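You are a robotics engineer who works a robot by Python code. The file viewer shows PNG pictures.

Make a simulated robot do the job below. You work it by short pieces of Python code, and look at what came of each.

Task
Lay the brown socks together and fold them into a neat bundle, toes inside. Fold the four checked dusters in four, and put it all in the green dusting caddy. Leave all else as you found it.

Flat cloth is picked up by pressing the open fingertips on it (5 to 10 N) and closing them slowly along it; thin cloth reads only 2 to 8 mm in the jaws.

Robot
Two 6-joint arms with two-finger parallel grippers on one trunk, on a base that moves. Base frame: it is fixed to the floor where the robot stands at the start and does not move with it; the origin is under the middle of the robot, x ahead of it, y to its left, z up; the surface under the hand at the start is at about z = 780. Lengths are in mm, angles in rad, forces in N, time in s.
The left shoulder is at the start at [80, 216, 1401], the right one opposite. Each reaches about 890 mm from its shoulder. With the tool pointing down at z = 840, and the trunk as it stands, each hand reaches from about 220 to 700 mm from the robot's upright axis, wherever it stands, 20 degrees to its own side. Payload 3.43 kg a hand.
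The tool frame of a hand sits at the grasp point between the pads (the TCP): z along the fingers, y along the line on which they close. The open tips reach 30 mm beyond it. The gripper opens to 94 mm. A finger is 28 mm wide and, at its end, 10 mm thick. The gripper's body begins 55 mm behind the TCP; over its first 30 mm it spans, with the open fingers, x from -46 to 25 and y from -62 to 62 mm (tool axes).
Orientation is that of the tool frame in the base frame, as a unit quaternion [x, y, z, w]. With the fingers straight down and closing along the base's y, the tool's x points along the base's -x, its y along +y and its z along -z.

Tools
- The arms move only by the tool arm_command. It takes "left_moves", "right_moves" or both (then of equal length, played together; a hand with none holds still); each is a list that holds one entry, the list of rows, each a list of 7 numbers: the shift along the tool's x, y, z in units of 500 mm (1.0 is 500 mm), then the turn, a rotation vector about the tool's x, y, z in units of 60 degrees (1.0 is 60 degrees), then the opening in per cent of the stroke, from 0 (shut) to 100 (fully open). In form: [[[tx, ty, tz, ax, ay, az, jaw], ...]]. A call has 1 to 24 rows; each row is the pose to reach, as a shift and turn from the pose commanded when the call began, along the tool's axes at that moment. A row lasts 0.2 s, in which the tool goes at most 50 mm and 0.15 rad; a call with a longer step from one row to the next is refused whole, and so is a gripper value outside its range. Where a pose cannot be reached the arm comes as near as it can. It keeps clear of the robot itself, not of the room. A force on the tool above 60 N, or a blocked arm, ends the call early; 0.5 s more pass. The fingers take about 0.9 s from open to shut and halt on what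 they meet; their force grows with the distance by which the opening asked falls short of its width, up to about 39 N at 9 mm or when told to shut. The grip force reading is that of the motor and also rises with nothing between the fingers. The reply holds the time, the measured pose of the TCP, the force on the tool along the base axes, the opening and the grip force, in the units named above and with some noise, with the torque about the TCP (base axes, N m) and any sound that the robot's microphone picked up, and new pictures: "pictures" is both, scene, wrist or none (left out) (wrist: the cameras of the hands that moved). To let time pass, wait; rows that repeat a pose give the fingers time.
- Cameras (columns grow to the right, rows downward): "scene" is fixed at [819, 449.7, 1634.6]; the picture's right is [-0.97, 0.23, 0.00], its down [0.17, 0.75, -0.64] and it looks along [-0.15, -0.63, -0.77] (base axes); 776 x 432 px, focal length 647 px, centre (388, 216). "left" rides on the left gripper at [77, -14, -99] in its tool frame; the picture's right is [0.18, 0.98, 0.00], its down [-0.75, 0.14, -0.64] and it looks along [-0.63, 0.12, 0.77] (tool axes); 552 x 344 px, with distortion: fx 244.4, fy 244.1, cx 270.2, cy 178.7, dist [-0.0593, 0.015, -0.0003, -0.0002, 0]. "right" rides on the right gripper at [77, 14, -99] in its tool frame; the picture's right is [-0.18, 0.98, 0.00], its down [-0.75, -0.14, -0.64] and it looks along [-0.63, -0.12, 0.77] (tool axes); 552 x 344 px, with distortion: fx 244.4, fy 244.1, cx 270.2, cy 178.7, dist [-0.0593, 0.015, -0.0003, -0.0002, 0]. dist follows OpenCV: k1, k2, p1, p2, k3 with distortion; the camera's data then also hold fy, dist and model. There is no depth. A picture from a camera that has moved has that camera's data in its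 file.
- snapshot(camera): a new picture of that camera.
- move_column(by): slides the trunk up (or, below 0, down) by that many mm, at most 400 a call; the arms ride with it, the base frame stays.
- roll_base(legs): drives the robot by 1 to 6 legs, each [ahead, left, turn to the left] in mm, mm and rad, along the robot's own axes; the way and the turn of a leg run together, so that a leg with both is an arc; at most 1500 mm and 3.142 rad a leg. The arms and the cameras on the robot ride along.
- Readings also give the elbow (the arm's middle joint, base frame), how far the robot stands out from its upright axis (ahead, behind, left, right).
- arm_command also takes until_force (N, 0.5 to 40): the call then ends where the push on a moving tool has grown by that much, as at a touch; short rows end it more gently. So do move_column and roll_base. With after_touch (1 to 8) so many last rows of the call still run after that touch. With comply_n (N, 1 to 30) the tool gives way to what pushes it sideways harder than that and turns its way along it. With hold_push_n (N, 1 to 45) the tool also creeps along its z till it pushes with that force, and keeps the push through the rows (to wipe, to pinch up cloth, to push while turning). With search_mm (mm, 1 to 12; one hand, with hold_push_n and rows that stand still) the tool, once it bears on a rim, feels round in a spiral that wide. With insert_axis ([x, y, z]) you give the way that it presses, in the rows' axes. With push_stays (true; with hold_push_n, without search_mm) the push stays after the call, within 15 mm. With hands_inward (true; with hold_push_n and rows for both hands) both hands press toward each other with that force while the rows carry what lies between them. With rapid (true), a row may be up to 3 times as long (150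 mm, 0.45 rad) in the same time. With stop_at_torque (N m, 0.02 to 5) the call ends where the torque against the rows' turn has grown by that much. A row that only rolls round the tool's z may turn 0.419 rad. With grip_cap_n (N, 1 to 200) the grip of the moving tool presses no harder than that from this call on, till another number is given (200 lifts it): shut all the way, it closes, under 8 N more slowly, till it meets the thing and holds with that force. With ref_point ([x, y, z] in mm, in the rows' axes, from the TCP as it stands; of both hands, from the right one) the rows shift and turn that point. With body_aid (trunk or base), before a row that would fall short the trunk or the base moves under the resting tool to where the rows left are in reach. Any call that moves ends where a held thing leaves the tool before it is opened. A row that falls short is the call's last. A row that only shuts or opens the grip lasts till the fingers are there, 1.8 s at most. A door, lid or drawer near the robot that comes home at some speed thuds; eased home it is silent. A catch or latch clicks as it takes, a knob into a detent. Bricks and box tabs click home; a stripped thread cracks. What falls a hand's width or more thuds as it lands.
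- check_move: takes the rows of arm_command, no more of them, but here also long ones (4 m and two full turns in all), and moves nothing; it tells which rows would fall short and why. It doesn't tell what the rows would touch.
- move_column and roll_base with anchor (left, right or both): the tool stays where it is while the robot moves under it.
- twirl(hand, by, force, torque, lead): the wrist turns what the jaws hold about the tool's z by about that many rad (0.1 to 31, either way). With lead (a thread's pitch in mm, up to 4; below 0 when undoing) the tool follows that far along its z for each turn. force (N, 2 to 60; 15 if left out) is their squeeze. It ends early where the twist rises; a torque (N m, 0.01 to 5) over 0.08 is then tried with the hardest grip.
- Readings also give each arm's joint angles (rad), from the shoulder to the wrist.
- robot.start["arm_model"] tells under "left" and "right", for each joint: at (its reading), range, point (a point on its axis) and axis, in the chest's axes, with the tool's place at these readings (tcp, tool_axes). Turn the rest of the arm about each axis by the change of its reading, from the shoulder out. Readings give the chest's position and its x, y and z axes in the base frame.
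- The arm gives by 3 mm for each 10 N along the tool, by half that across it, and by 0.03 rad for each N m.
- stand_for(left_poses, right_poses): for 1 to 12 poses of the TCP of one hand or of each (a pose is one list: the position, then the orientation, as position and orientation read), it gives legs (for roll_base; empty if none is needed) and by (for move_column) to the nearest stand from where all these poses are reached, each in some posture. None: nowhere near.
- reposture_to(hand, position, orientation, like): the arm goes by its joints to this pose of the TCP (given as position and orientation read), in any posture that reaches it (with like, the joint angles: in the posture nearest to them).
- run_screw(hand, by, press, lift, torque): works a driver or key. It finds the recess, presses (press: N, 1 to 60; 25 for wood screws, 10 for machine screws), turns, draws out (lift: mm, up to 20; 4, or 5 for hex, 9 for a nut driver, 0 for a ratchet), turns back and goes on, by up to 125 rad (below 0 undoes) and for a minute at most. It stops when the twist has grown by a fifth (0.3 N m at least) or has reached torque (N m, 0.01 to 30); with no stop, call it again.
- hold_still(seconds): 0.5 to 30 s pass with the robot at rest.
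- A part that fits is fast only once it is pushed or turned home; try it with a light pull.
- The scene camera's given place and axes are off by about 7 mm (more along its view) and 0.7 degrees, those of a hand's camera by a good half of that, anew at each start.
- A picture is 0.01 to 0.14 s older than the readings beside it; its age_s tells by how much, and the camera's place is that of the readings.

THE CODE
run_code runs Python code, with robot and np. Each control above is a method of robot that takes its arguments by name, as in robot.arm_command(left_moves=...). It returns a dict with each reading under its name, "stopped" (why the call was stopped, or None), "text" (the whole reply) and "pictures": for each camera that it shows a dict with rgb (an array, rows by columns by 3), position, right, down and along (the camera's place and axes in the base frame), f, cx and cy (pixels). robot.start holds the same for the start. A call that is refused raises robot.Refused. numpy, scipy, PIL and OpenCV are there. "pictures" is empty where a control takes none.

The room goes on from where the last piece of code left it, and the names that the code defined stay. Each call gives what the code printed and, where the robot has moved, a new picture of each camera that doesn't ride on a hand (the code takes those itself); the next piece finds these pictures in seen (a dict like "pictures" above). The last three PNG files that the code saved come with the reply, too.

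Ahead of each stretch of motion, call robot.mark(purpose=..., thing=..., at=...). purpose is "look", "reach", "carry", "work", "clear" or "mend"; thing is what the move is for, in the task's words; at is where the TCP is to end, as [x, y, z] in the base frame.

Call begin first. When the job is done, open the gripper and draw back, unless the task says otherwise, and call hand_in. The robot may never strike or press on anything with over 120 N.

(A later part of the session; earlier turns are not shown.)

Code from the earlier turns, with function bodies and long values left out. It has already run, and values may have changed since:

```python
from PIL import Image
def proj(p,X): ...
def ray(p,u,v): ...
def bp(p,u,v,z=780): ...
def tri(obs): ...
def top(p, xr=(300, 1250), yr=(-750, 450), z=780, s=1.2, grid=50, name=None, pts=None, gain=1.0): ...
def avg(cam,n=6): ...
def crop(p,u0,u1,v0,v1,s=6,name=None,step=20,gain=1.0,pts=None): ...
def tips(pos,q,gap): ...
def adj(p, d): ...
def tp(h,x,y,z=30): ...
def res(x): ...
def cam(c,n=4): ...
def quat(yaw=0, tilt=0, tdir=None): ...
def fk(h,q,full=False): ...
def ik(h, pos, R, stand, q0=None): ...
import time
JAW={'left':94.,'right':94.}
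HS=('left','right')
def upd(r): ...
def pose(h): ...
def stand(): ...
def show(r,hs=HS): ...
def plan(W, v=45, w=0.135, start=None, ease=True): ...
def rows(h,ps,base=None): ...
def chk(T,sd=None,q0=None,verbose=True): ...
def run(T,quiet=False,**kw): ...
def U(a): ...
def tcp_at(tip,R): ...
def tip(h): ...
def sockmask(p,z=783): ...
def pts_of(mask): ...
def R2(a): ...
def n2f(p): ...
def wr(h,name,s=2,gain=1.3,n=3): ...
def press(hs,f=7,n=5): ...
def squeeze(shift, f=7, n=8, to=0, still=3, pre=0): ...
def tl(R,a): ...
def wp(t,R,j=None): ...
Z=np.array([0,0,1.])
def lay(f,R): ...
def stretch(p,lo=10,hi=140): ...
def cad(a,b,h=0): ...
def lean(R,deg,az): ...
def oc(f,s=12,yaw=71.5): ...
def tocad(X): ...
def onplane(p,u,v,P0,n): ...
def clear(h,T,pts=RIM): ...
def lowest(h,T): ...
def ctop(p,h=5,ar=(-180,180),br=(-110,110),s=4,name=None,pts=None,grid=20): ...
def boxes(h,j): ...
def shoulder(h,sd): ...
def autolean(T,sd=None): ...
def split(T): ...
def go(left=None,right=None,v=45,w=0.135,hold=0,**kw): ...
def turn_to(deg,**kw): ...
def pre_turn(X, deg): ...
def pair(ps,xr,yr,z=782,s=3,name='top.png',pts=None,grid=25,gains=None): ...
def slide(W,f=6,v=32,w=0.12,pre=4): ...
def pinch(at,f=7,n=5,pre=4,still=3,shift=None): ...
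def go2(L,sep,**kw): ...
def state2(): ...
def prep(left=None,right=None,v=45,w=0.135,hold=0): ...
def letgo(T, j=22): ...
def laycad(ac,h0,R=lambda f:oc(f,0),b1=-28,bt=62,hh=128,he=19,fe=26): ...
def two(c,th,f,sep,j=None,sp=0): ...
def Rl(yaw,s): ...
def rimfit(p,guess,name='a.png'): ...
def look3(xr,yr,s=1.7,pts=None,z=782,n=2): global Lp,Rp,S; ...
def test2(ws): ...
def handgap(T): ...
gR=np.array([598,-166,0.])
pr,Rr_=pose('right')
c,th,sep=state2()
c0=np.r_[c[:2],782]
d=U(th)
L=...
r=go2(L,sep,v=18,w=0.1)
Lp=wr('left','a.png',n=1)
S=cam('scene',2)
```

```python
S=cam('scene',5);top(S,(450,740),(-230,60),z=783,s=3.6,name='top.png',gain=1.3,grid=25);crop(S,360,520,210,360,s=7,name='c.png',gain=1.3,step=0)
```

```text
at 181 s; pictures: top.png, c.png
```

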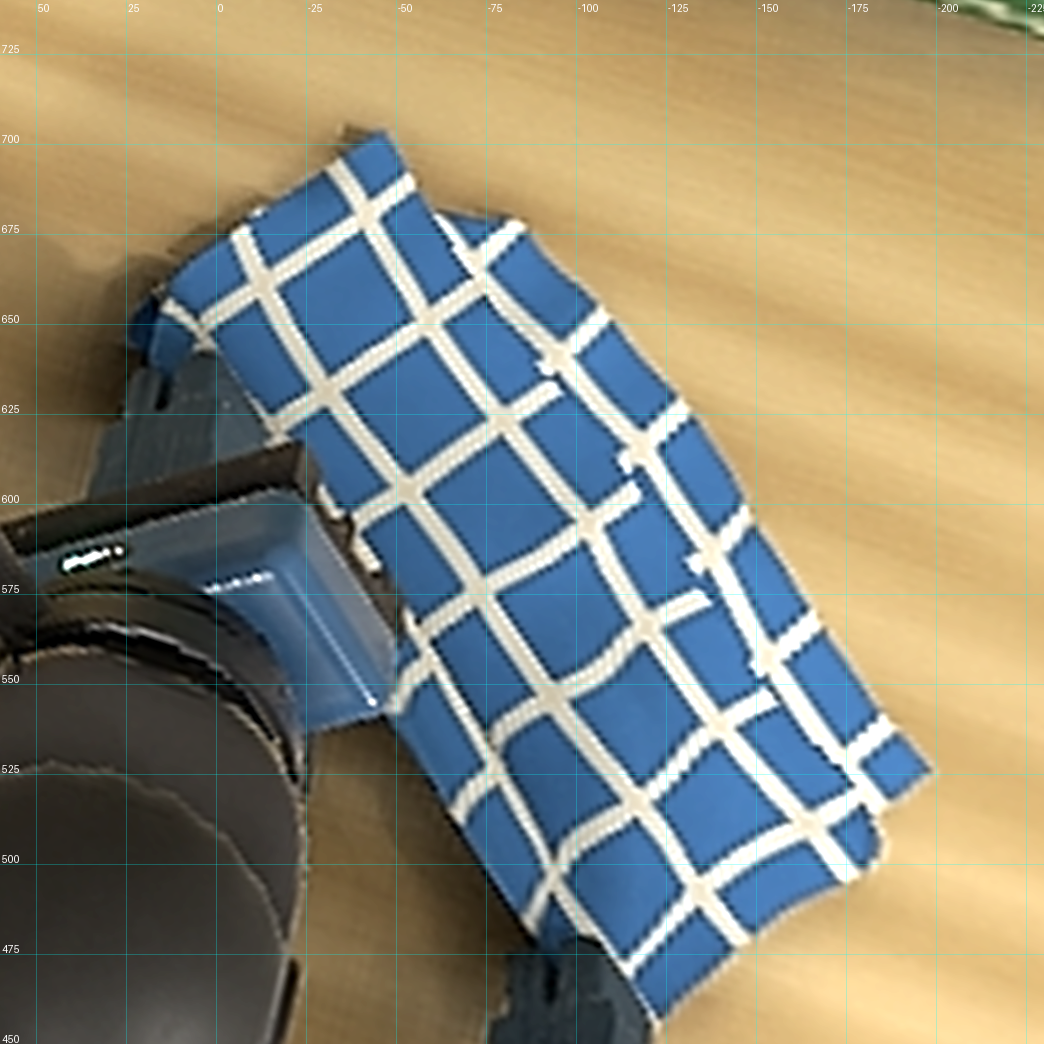

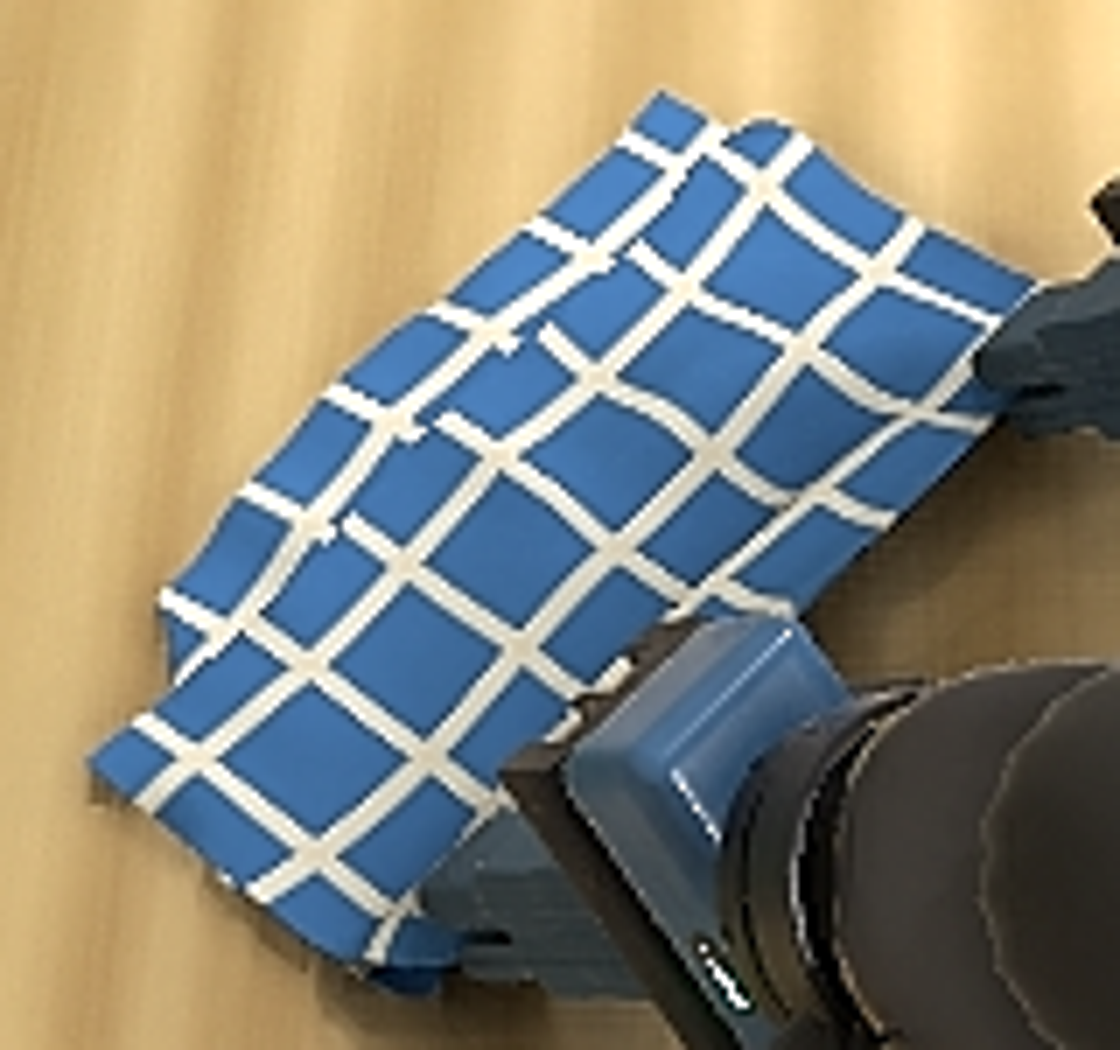

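```python
c,th,sep=state2(); c1=np.r_[c[:2],782]; d=U(th)
cs=np.array([535,-55,782.]); th2=-52; d2=U(th2)
L=[(c1+12*d+50*Z,th,28,None),(c1+22*d+110*Z,th,20,None),(cs+10*d2+132*Z,th2,16,None)]
robot.mark(purpose='mend',thing='blue checked duster',at=list(map(float,two(L[-1][0],th2,16,sep)[1][0])))
r=go2(L,sep,v=22,w=0.1,hold=2)
time.sleep(1.5);Rp=wr('right','b.png',n=1);Lp=wr('left','a.png',n=1)
```

```text
right extra tilt [0. 0. 0. 0. 2. 4. 6. 8.]
left 10 rows; worst ik 0.0 at 6 last 0.0 min elbow z 980 max dq 0.13 end q [-0.26  0.25  0.    1.89  0.12 -1.89 -1.96]
right 10 rows; worst ik 0.0 at 4 last 0.0 min elbow z 977 max dq 0.09 end q [-0.59 -0.04  0.    2.24 -0.32 -1.96 -0.42]
   left rim (219.0, 'fing', 3) low (836.6, 'body', 0)
   right rim (336.7, 'fing', 4) low (836.5, 'body', 0)
t 183.8 stopped: None chest [  83.5   39.4  -12.1 1340.8]
  left [611.3, 2.3, 942.4] F [0.3, -2.4, -0.8] gap 2.7 gf 11.3 q [-0.257, 0.253, 0.0, 1.888, 0.124, -1.883, -1.953] el [320.0, 177.0, 999.0]
  right [456.9, -115.3, 943.0] F [-0.7, 2.6, 0.1] gap 2.4 gf 16.8 q [-0.595, -0.037, 0.0, 2.239, -0.323, -1.97, -0.424] el [138.0, -179.0, 977.0]
  | left joints allow a turn about the tool's z of: [1.047, -4.887] | right joints allow a turn about the tool's z of: [3.316, -2.443]
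at 185 s; pictures: scene, b.png, a.png
```

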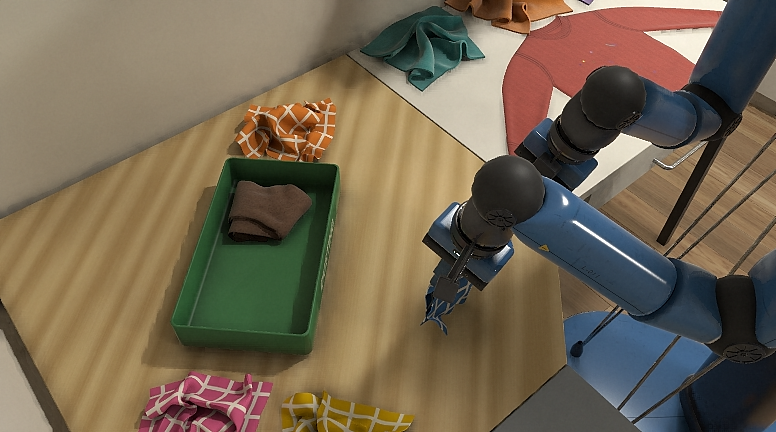

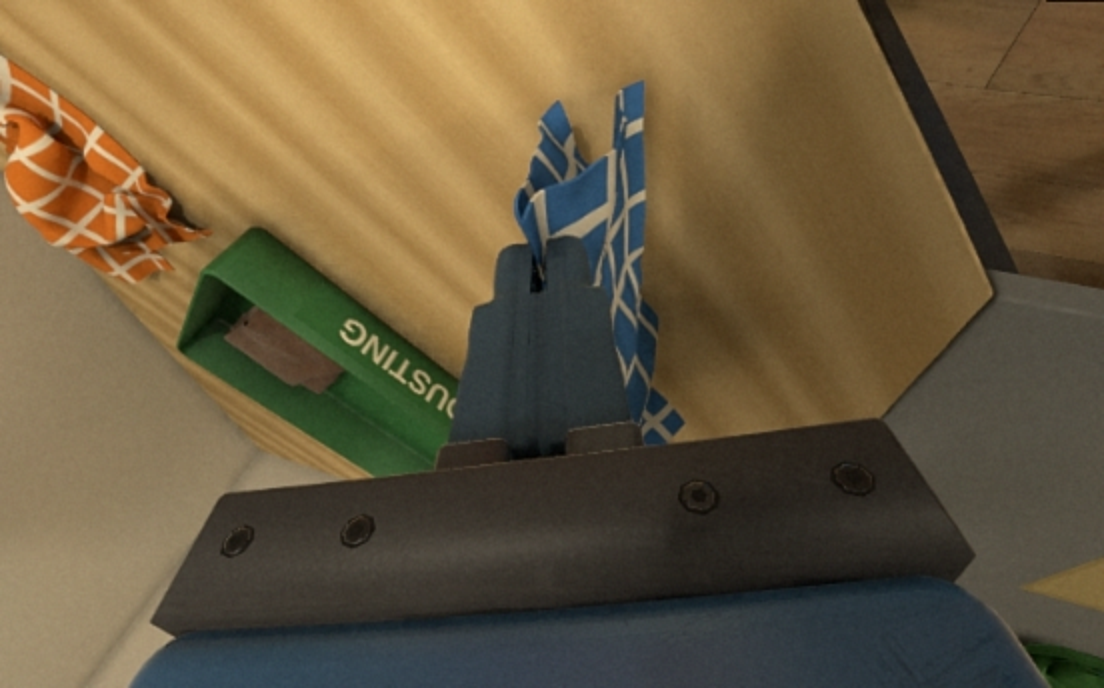

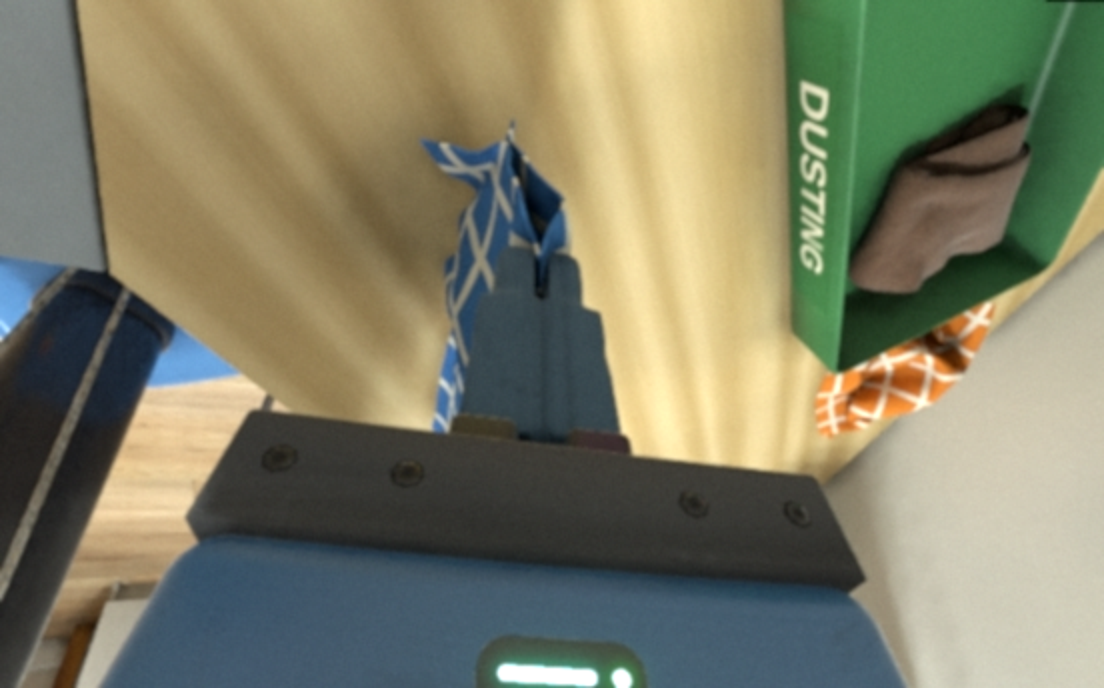

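```python
c,th,sep=state2(); c0=np.r_[c[:2],782]; d=U(th); sep=190
L=[(c0+5*d+108*Z,th,14,None),(c0+52*d+66*Z,th,4,None),(c0+98*d+24*Z,th,-8,None),(c0+120*d+9*Z,th,-12,None)]
robot.mark(purpose='work',thing='blue checked duster',at=list(map(float,two(L[-1][0],th,-12,sep)[1][0])))
r=go2(L,sep,v=20,w=0.1)
Rp=wr('right','b.png',n=1);Lp=wr('left','a.png',n=1);S=cam('scene',3)
```

```text
left extra tilt [0. 0. 0. 0. 0. 0. 0. 1. 4. 6. 8.]
right extra tilt [2. 4. 2. 0. 0. 0. 0. 0. 0. 0. 0.]
left 11 rows; worst ik 0.0 at 1 last 0.0 min elbow z 999 max dq 0.24 end q [-0.42  0.87  0.    0.46 -0.06 -1.39 -1.84]
right 11 rows; worst ik 0.5 at 3 last 0.0 min elbow z 977 max dq 0.1 end q [-0.07  0.29  0.    1.45  0.15 -1.89 -0.77]
   left rim (96.8, 'body', 10) low (856.0, 'carr', 10)
   right rim (189.1, 'body', 10) low (852.1, 'carr', 10)
t 187.9 stopped: None chest [  83.3   39.5  -12.1 1340.8]
  left [689.3, -101.6, 820.8] F [-0.3, 0.9, -1.2] gap 2.7 gf 11.2 q [-0.419, 0.878, 0.0, 0.449, -0.066, -1.395, -1.838] el [451.0, 55.0, 1138.0]
  right [543.5, -220.7, 820.2] F [-1.5, 0.7, 0.2] gap 2.4 gf 16.0 q [-0.065, 0.286, 0.0, 1.454, 0.154, -1.885, -0.768] el [253.0, -208.0, 1004.0]
  | left joints allow a turn about the tool's z of: [1.047, -4.712] | right joints allow a turn about the tool's z of: [3.665, -2.094]
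at 188 s; pictures: scene, b.png, a.png
```

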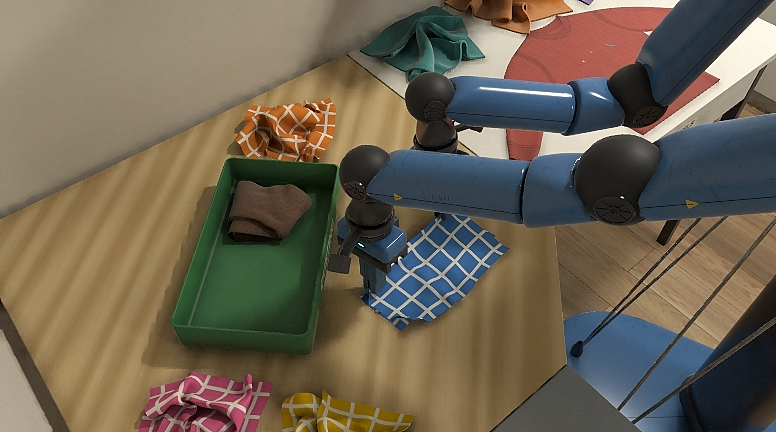

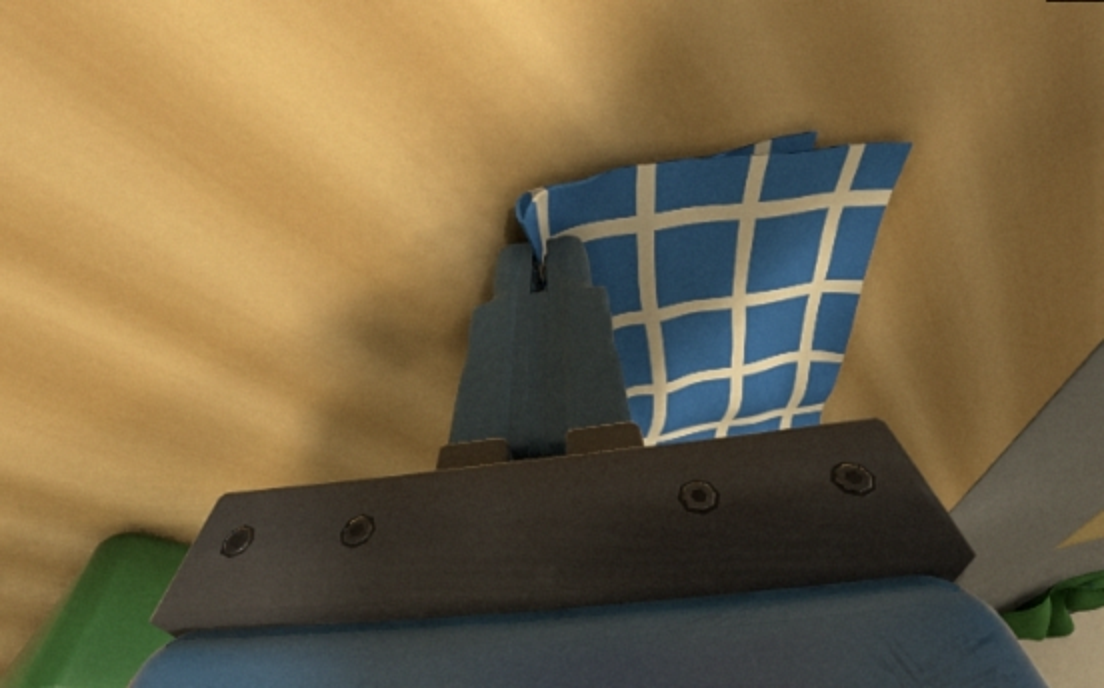

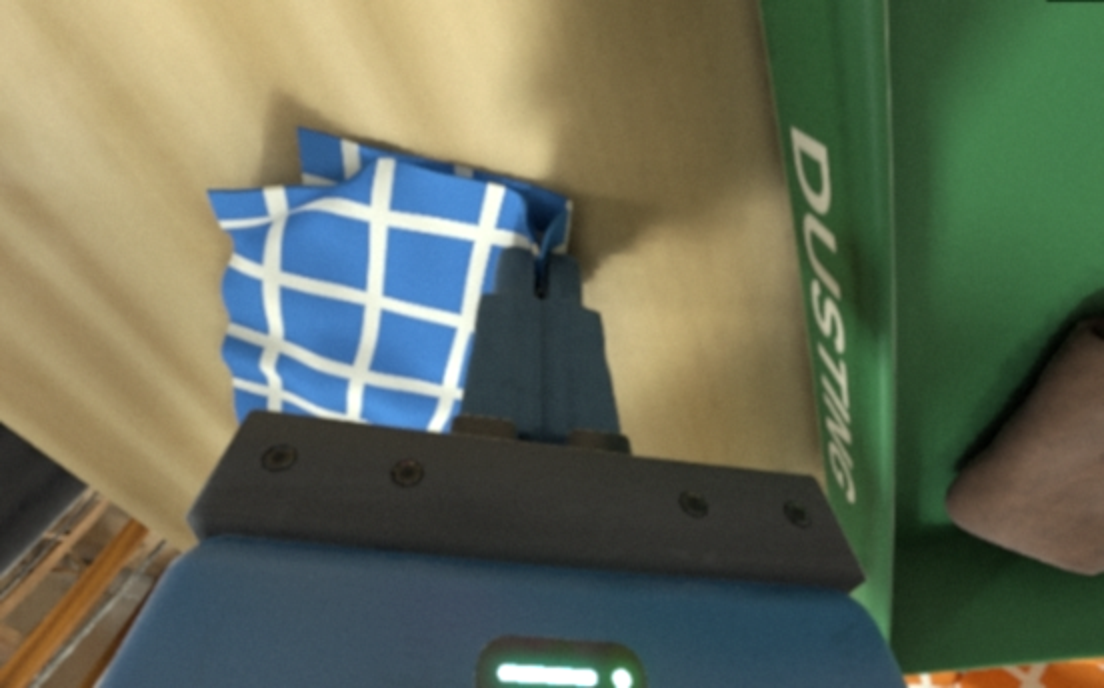

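```python
look3((440,740),(-290,10),s=1.9,z=783,n=3)
crop(S,350,520,200,345,s=7,name='c.png',gain=1.3,step=0);crop(Rp,230,470,50,170,s=5,name='b.png',gain=1.5,step=0)
```

```text
at 188 s; pictures: top.png, c.png, b.png
```

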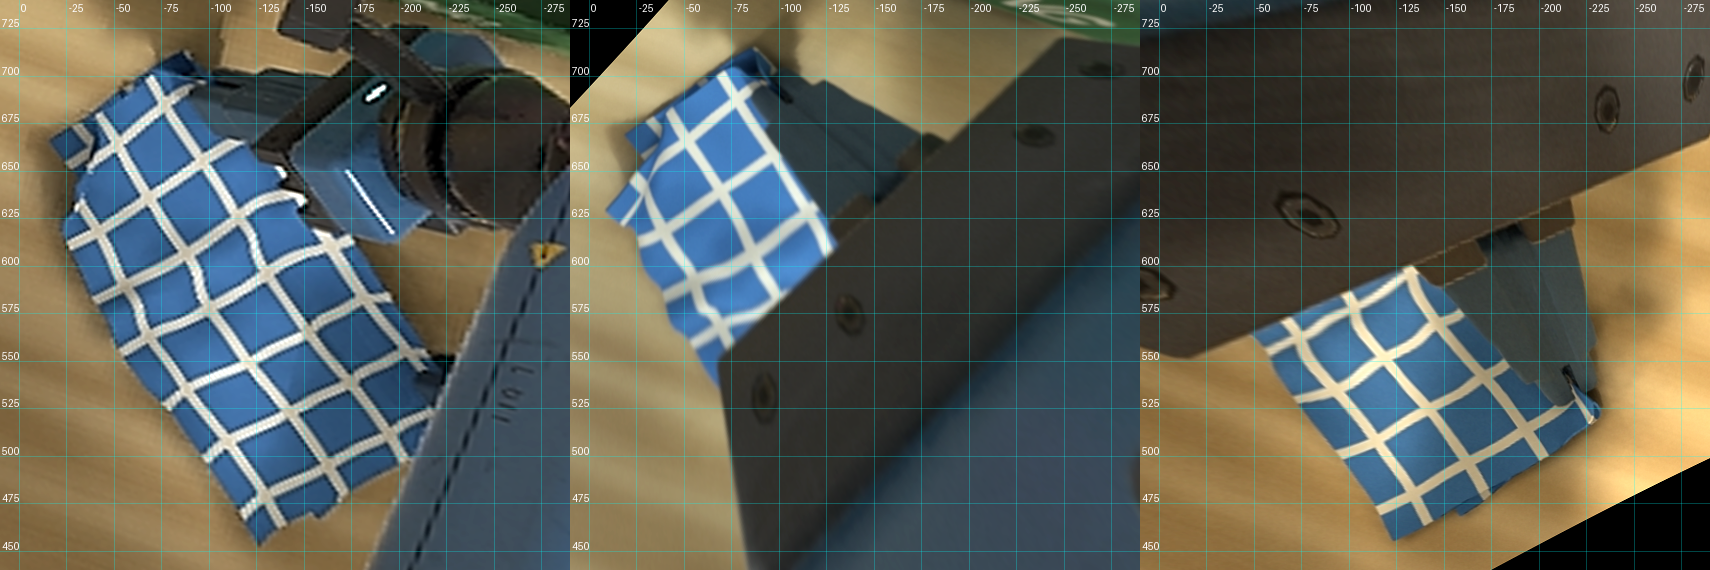

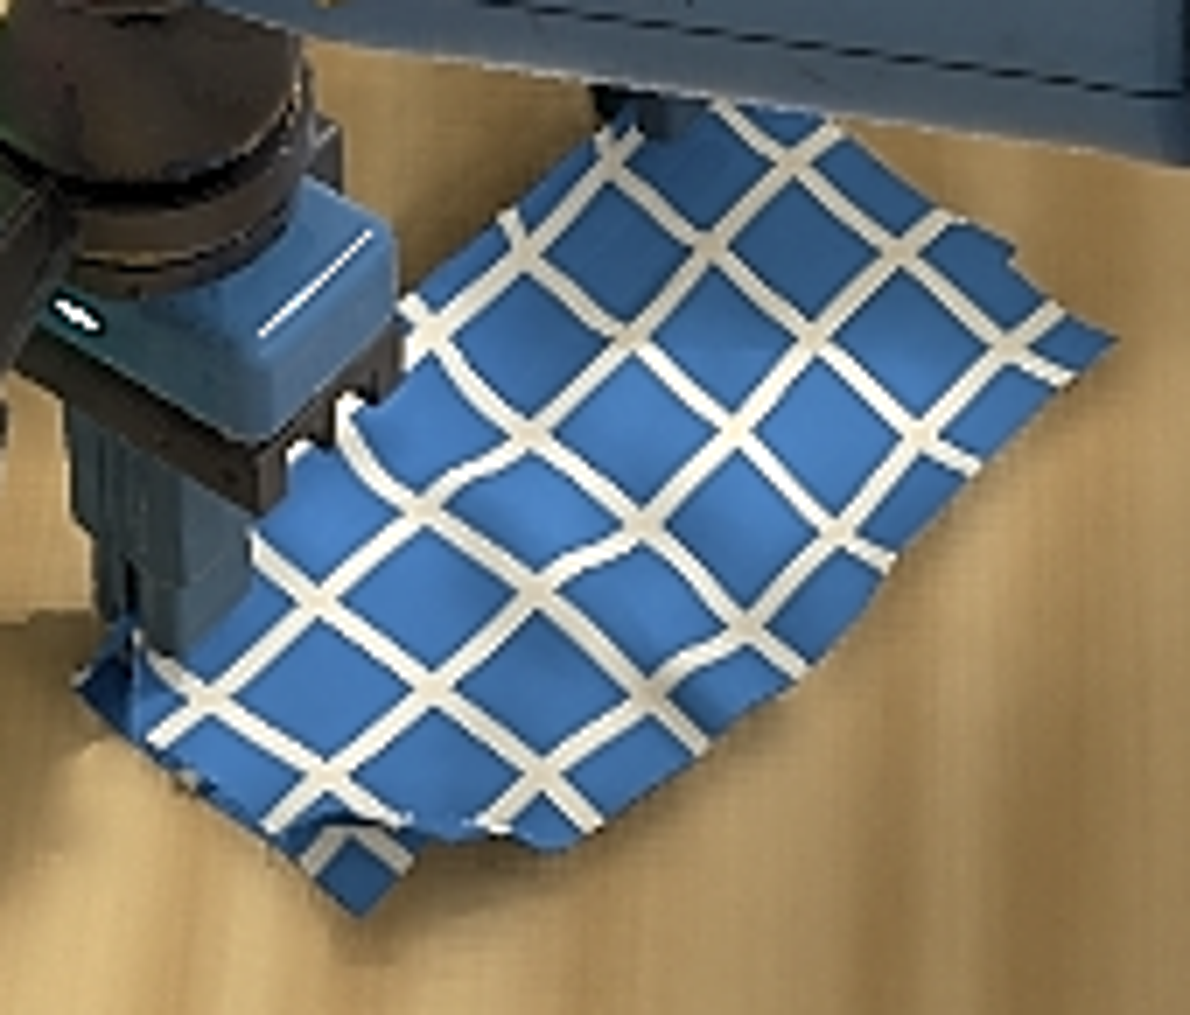

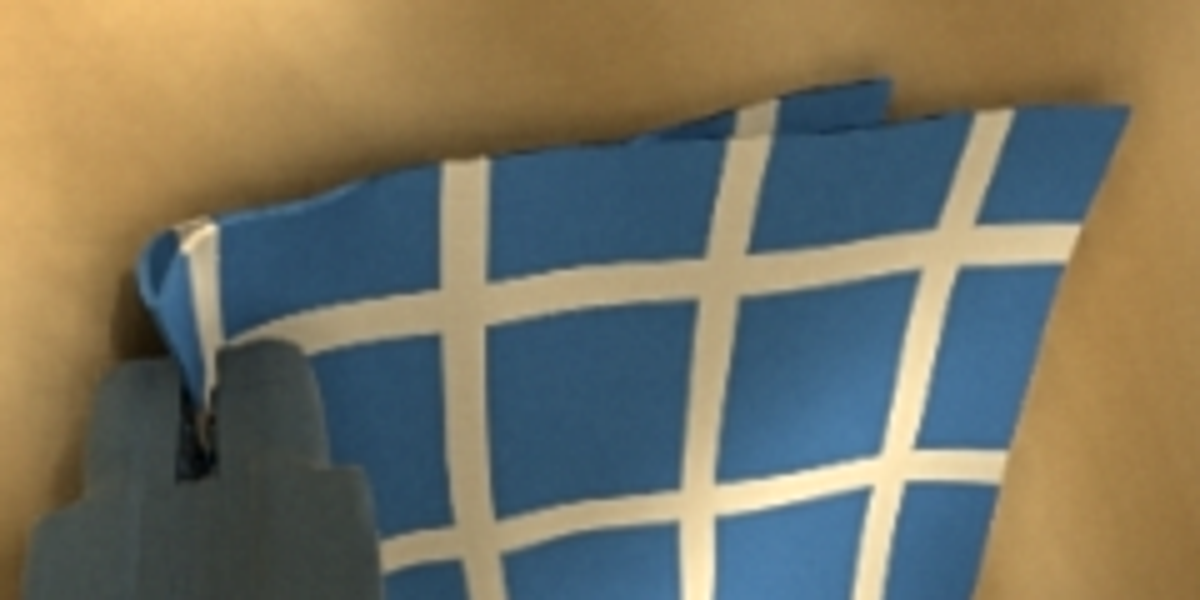

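```python
tl_=tip('left');tr_=tip('right'); v=tr_-tl_; a=np.radians(13); tn=tl_+np.r_[R2(a)@v[:2],v[2]+3]
Rn=lean(quat(-52+90+13),-24,-39)
robot.mark(purpose='work',thing='blue checked duster',at=list(map(float,tcp_at(tn,Rn))))
r=go(right=[wp(tn,Rn)],v=10,w=0.08)
look3((440,740),(-290,10),s=1.9,z=783,n=2);crop(Rp,230,470,50,170,s=5,name='b.png',gain=1.5,step=0)
```

```text
right 6 rows; worst ik 0.0 at 4 last 0.0 min elbow z 1008 max dq 0.11 end q [ 0.01  0.56  0.    0.98  0.19 -1.92 -1.08]
   right rim (125.9, 'body', 5) low (845.4, 'carr', 5)
t 189.5 stopped: None chest [  83.9   39.2  -12.1 1340.8]
  right [580.2, -254.1, 820.9] F [-1.2, 1.6, -1.1] gap 2.4 gf 16.3 q [0.01, 0.56, 0.0, 0.984, 0.194, -1.916, -1.08] el [335.0, -237.0, 1054.0]
  | right joints allow a turn about the tool's z of: [4.014, -1.92]
at 190 s; pictures: scene, top.png, b.png
```

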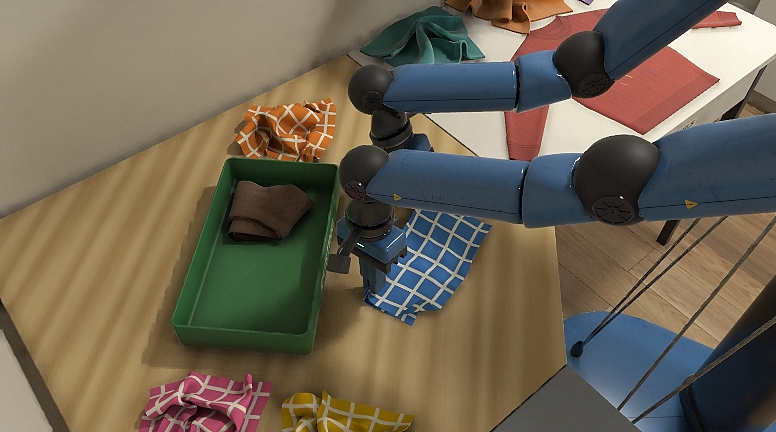

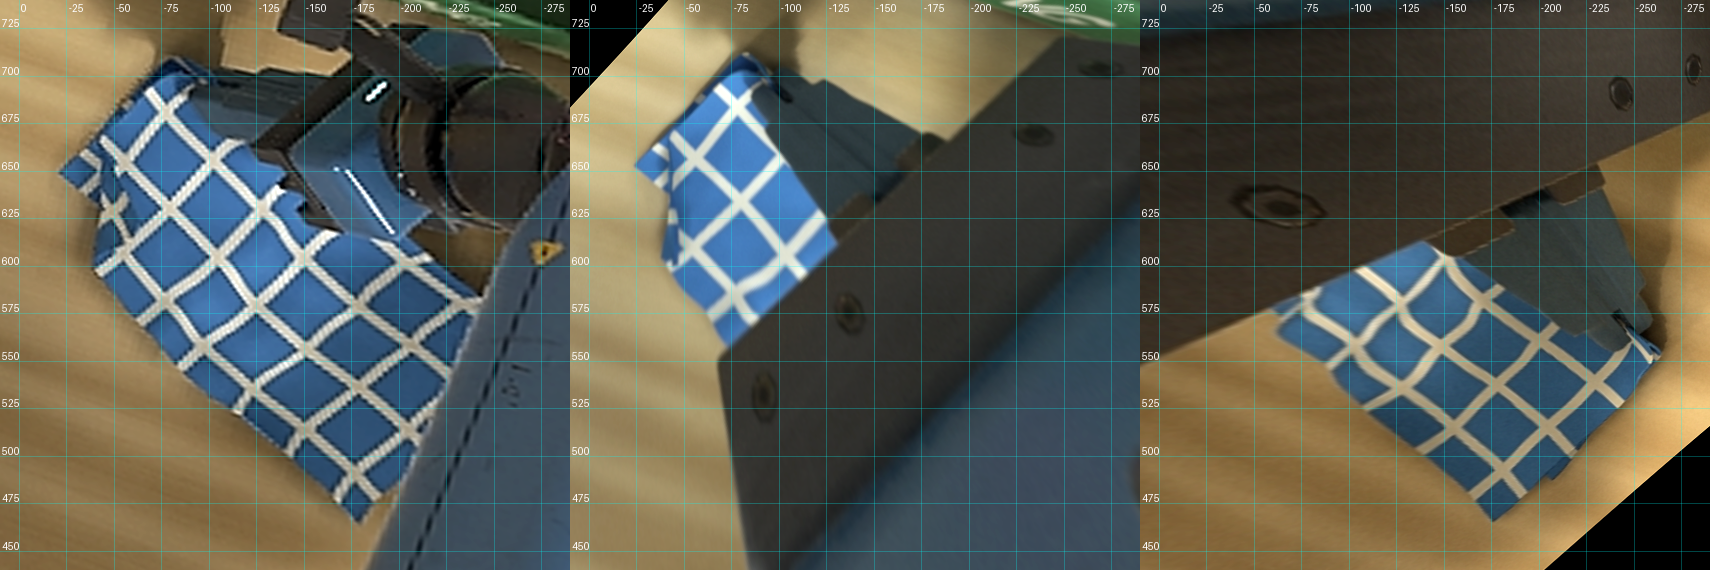

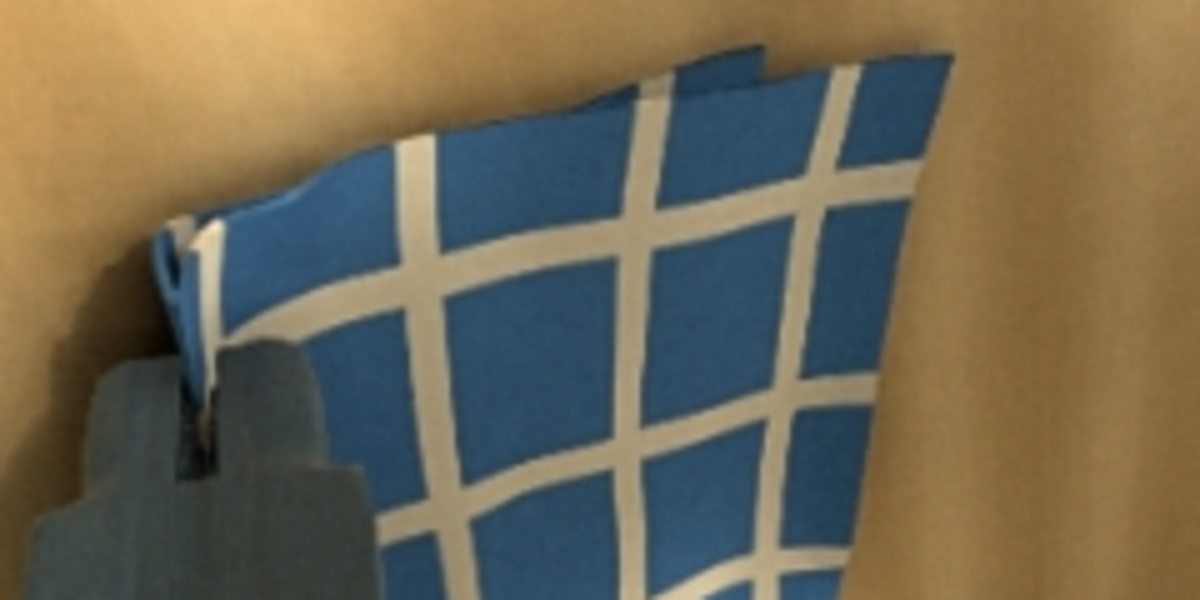

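```python
tl_=tip('left');tr_=tip('right');Rl_=pose('left')[1];Rr_=pose('right')[1]; d=U(-39)
WL=[wp(tl_+8*d+14*Z,lean(quat(-142),2,-39),24),wp(tl_+48*Z,lean(quat(-148),4,-39),28),wp([640,-35,845],quat(-168),34)]
WR=[wp(tr_+22*d+10*Z,Rr_,24),wp(tr_+15*d+50*Z,lean(quat(56),-10,-39),26),wp([482,-176,825],quat(80),26)]
robot.mark(purpose='mend',thing='blue checked duster',at=list(map(float,WR[-1][0])))
T=prep(left=WL,right=WR,v=[12,25,40],w=0.14); print(handgap(T))
r=run(letgo(T,22))
look3((440,740),(-290,10),s=1.9,z=783,n=2);wr('left','a.png');wr('right','b.png');
```

```text
left 10 rows; worst ik 0.0 at 2 last 0.0 min elbow z 1032 max dq 0.16 end q [-0.34  0.46  0.    1.38  0.   -1.84 -2.38]
right 10 rows; worst ik 0.0 at 6 last 0.0 min elbow z 981 max dq 0.24 end q [-0.24  0.05  0.    1.89  0.   -1.94 -1.36]
   left rim (96.3, 'body', 0) low (856.5, 'carr', 0)
   right rim (111.6, 'body', 2) low (844.6, 'carr', 0)
(70.5, 'wrist', 0)
t 192.6 stopped: None chest [  83.7   39.1  -12.1 1340.8]
  left [640.3, -35.1, 874.8] F [0.5, -0.2, -1.1] gap 32.6 gf 0.2 q [-0.344, 0.456, 0.0, 1.382, 0.0, -1.834, -2.377] el [371.0, 132.0, 1032.0]
  right [481.2, -176.2, 855.5] F [-1.2, 0.8, -0.1] gap 25.5 gf 0.1 q [-0.243, 0.051, 0.0, 1.89, 0.002, -1.939, -1.365] el [171.0, -186.0, 981.0]
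  | left joints allow a turn about the tool's z of: [0.524, -5.236] | right joints allow a turn about the tool's z of: [4.363, -1.571]
at 193 s; pictures: scene, top.png, a.png, b.png
```

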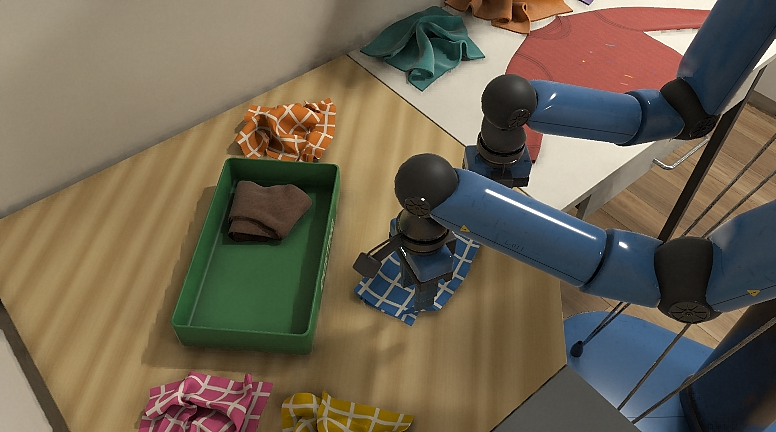

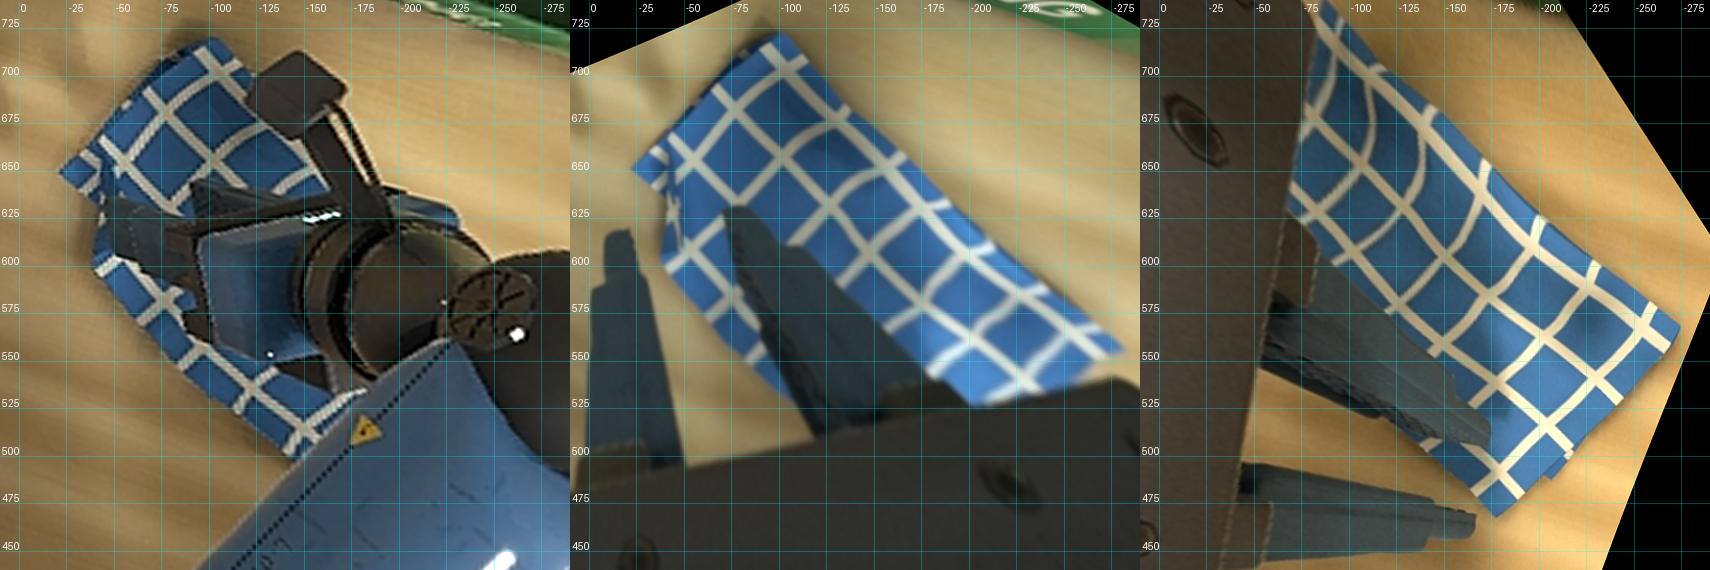

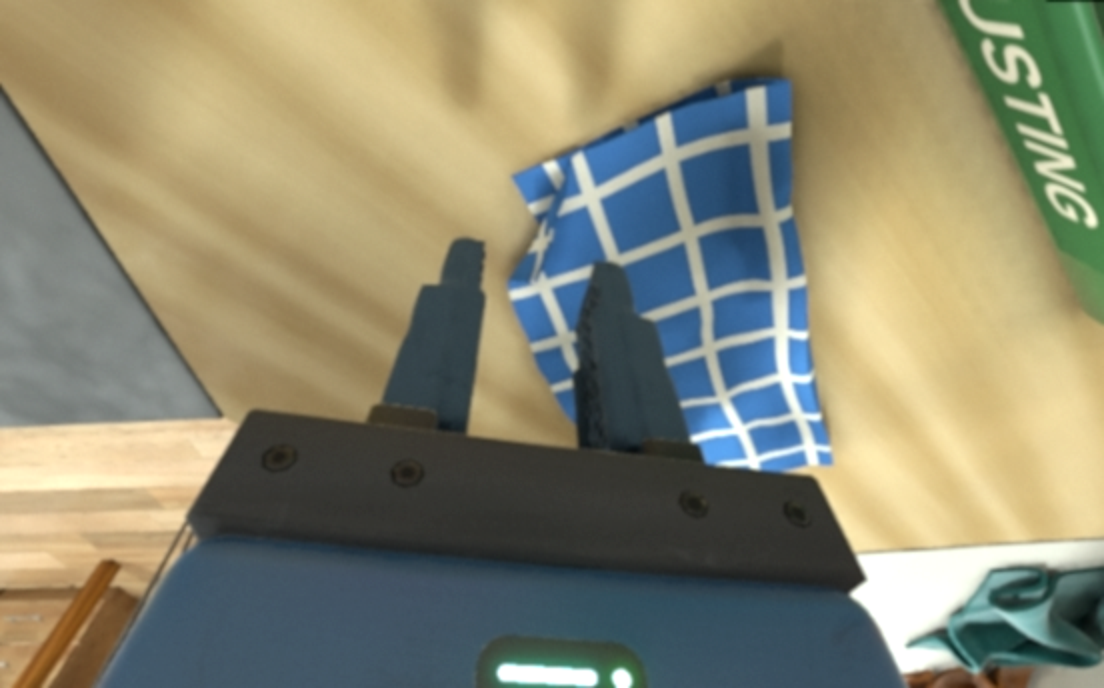

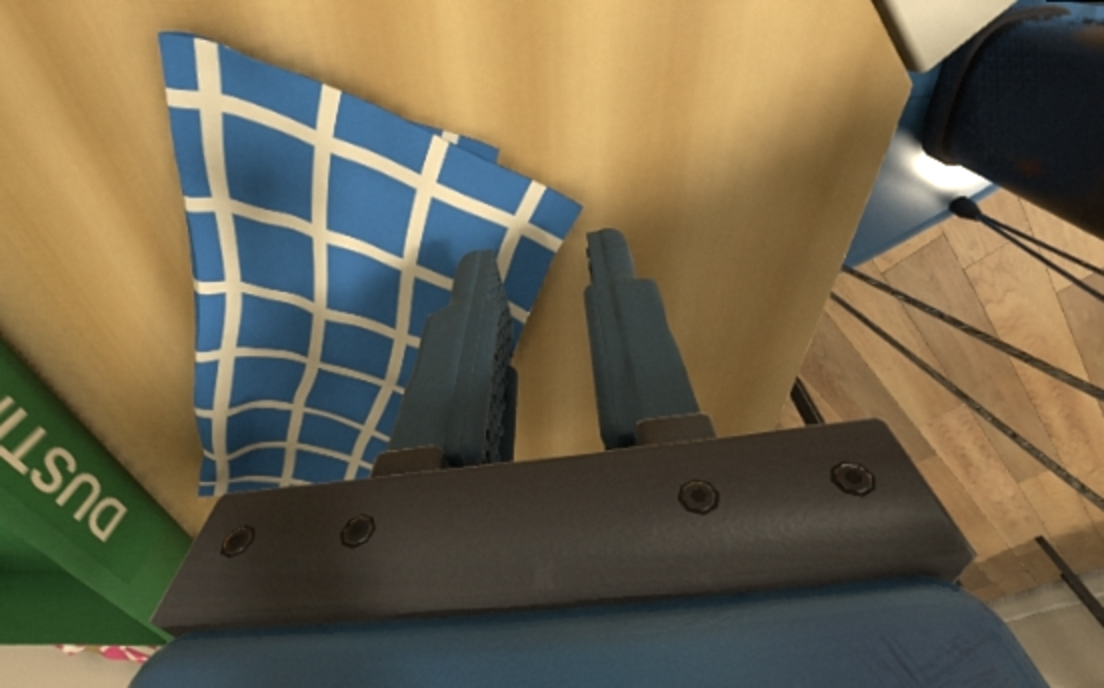

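```python
S=cam('scene',4)
Image.fromarray(S['rgb']).resize((1552,864),Image.BICUBIC).save('scene.png')
Lp=wr('left','l.png');Rp=wr('right','r.png')
print(pose('left')[0],pose('right')[0],stand(),JAW)
```

```text
[640.3 -35.1 874.8] [ 481.2 -176.2  855.5] (83.7, 39.1, np.float64(-12.058340188118361), 1340.8) {'left': 34.0, 'right': 26.0}
at 193 s; pictures: scene.png, l.png, r.png
```

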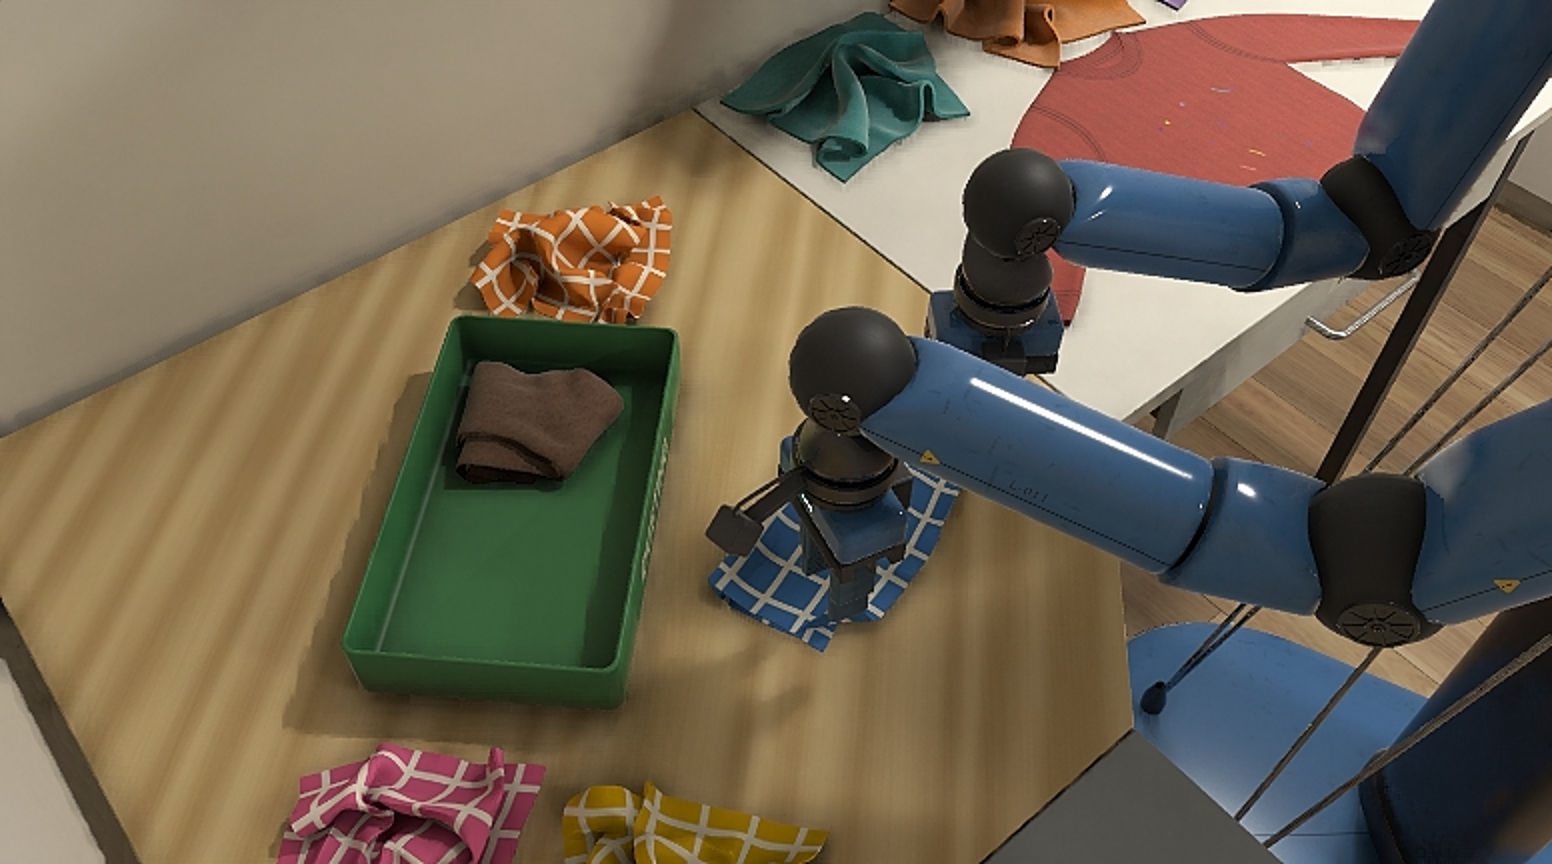

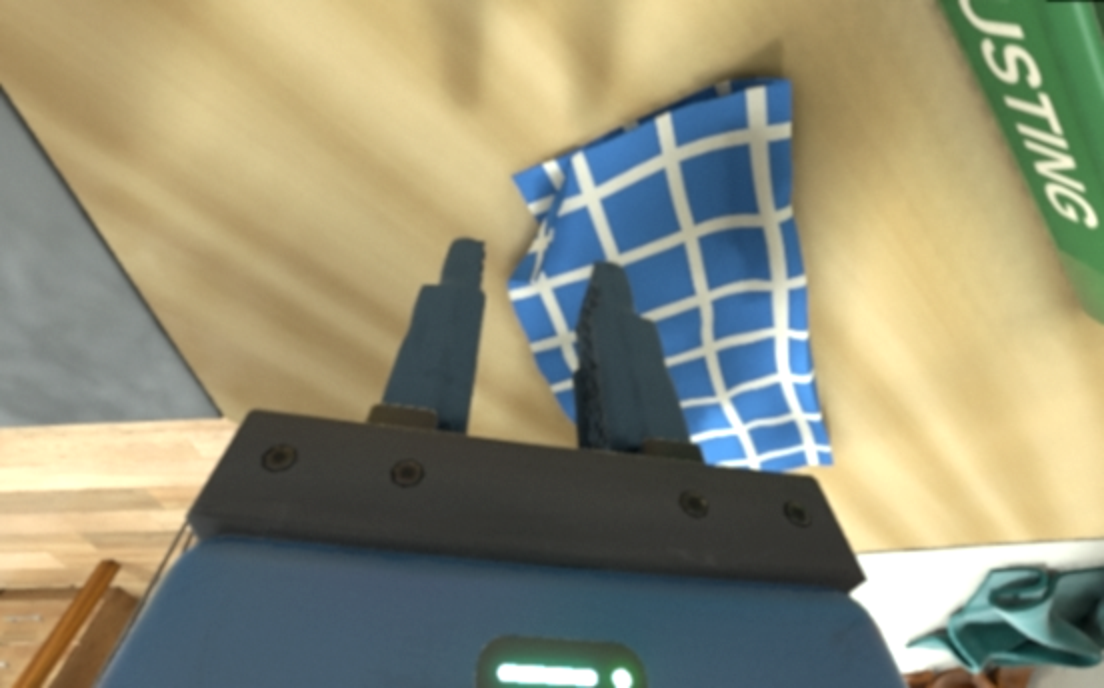

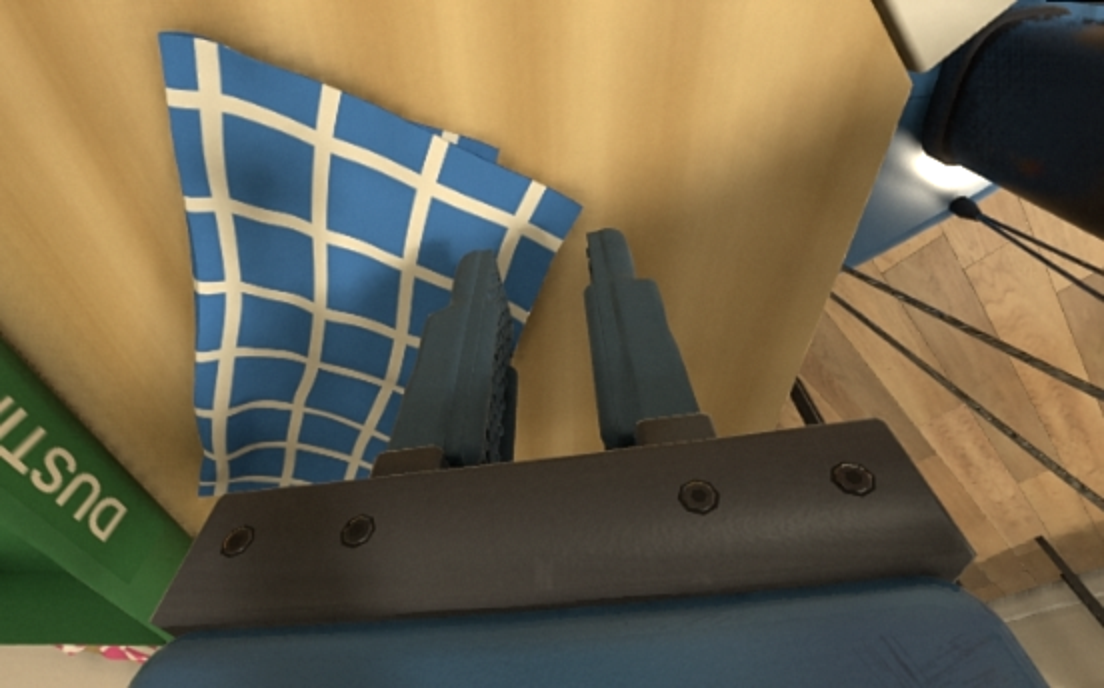

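```python
look3((430,760),(-300,20),s=2.0)
print(crop(Lp,230,330,60,170,s=8,name='l.png',step=10).size)
crop(S,340,490,220,340,s=7,name='s.png',step=10,gain=1.2)
print(pose('left')[1].as_matrix(),pose('right')[1].as_matrix())
```

```text
(800, 880)
[[ 0.98  0.21  0.  ]
 [ 0.21 -0.98 -0.  ]
 [ 0.    0.   -1.  ]] [[-0.17 -0.99  0.  ]
 [-0.99  0.17  0.  ]
 [-0.    0.   -1.  ]]
at 193 s; pictures: top.png, l.png, s.png
```

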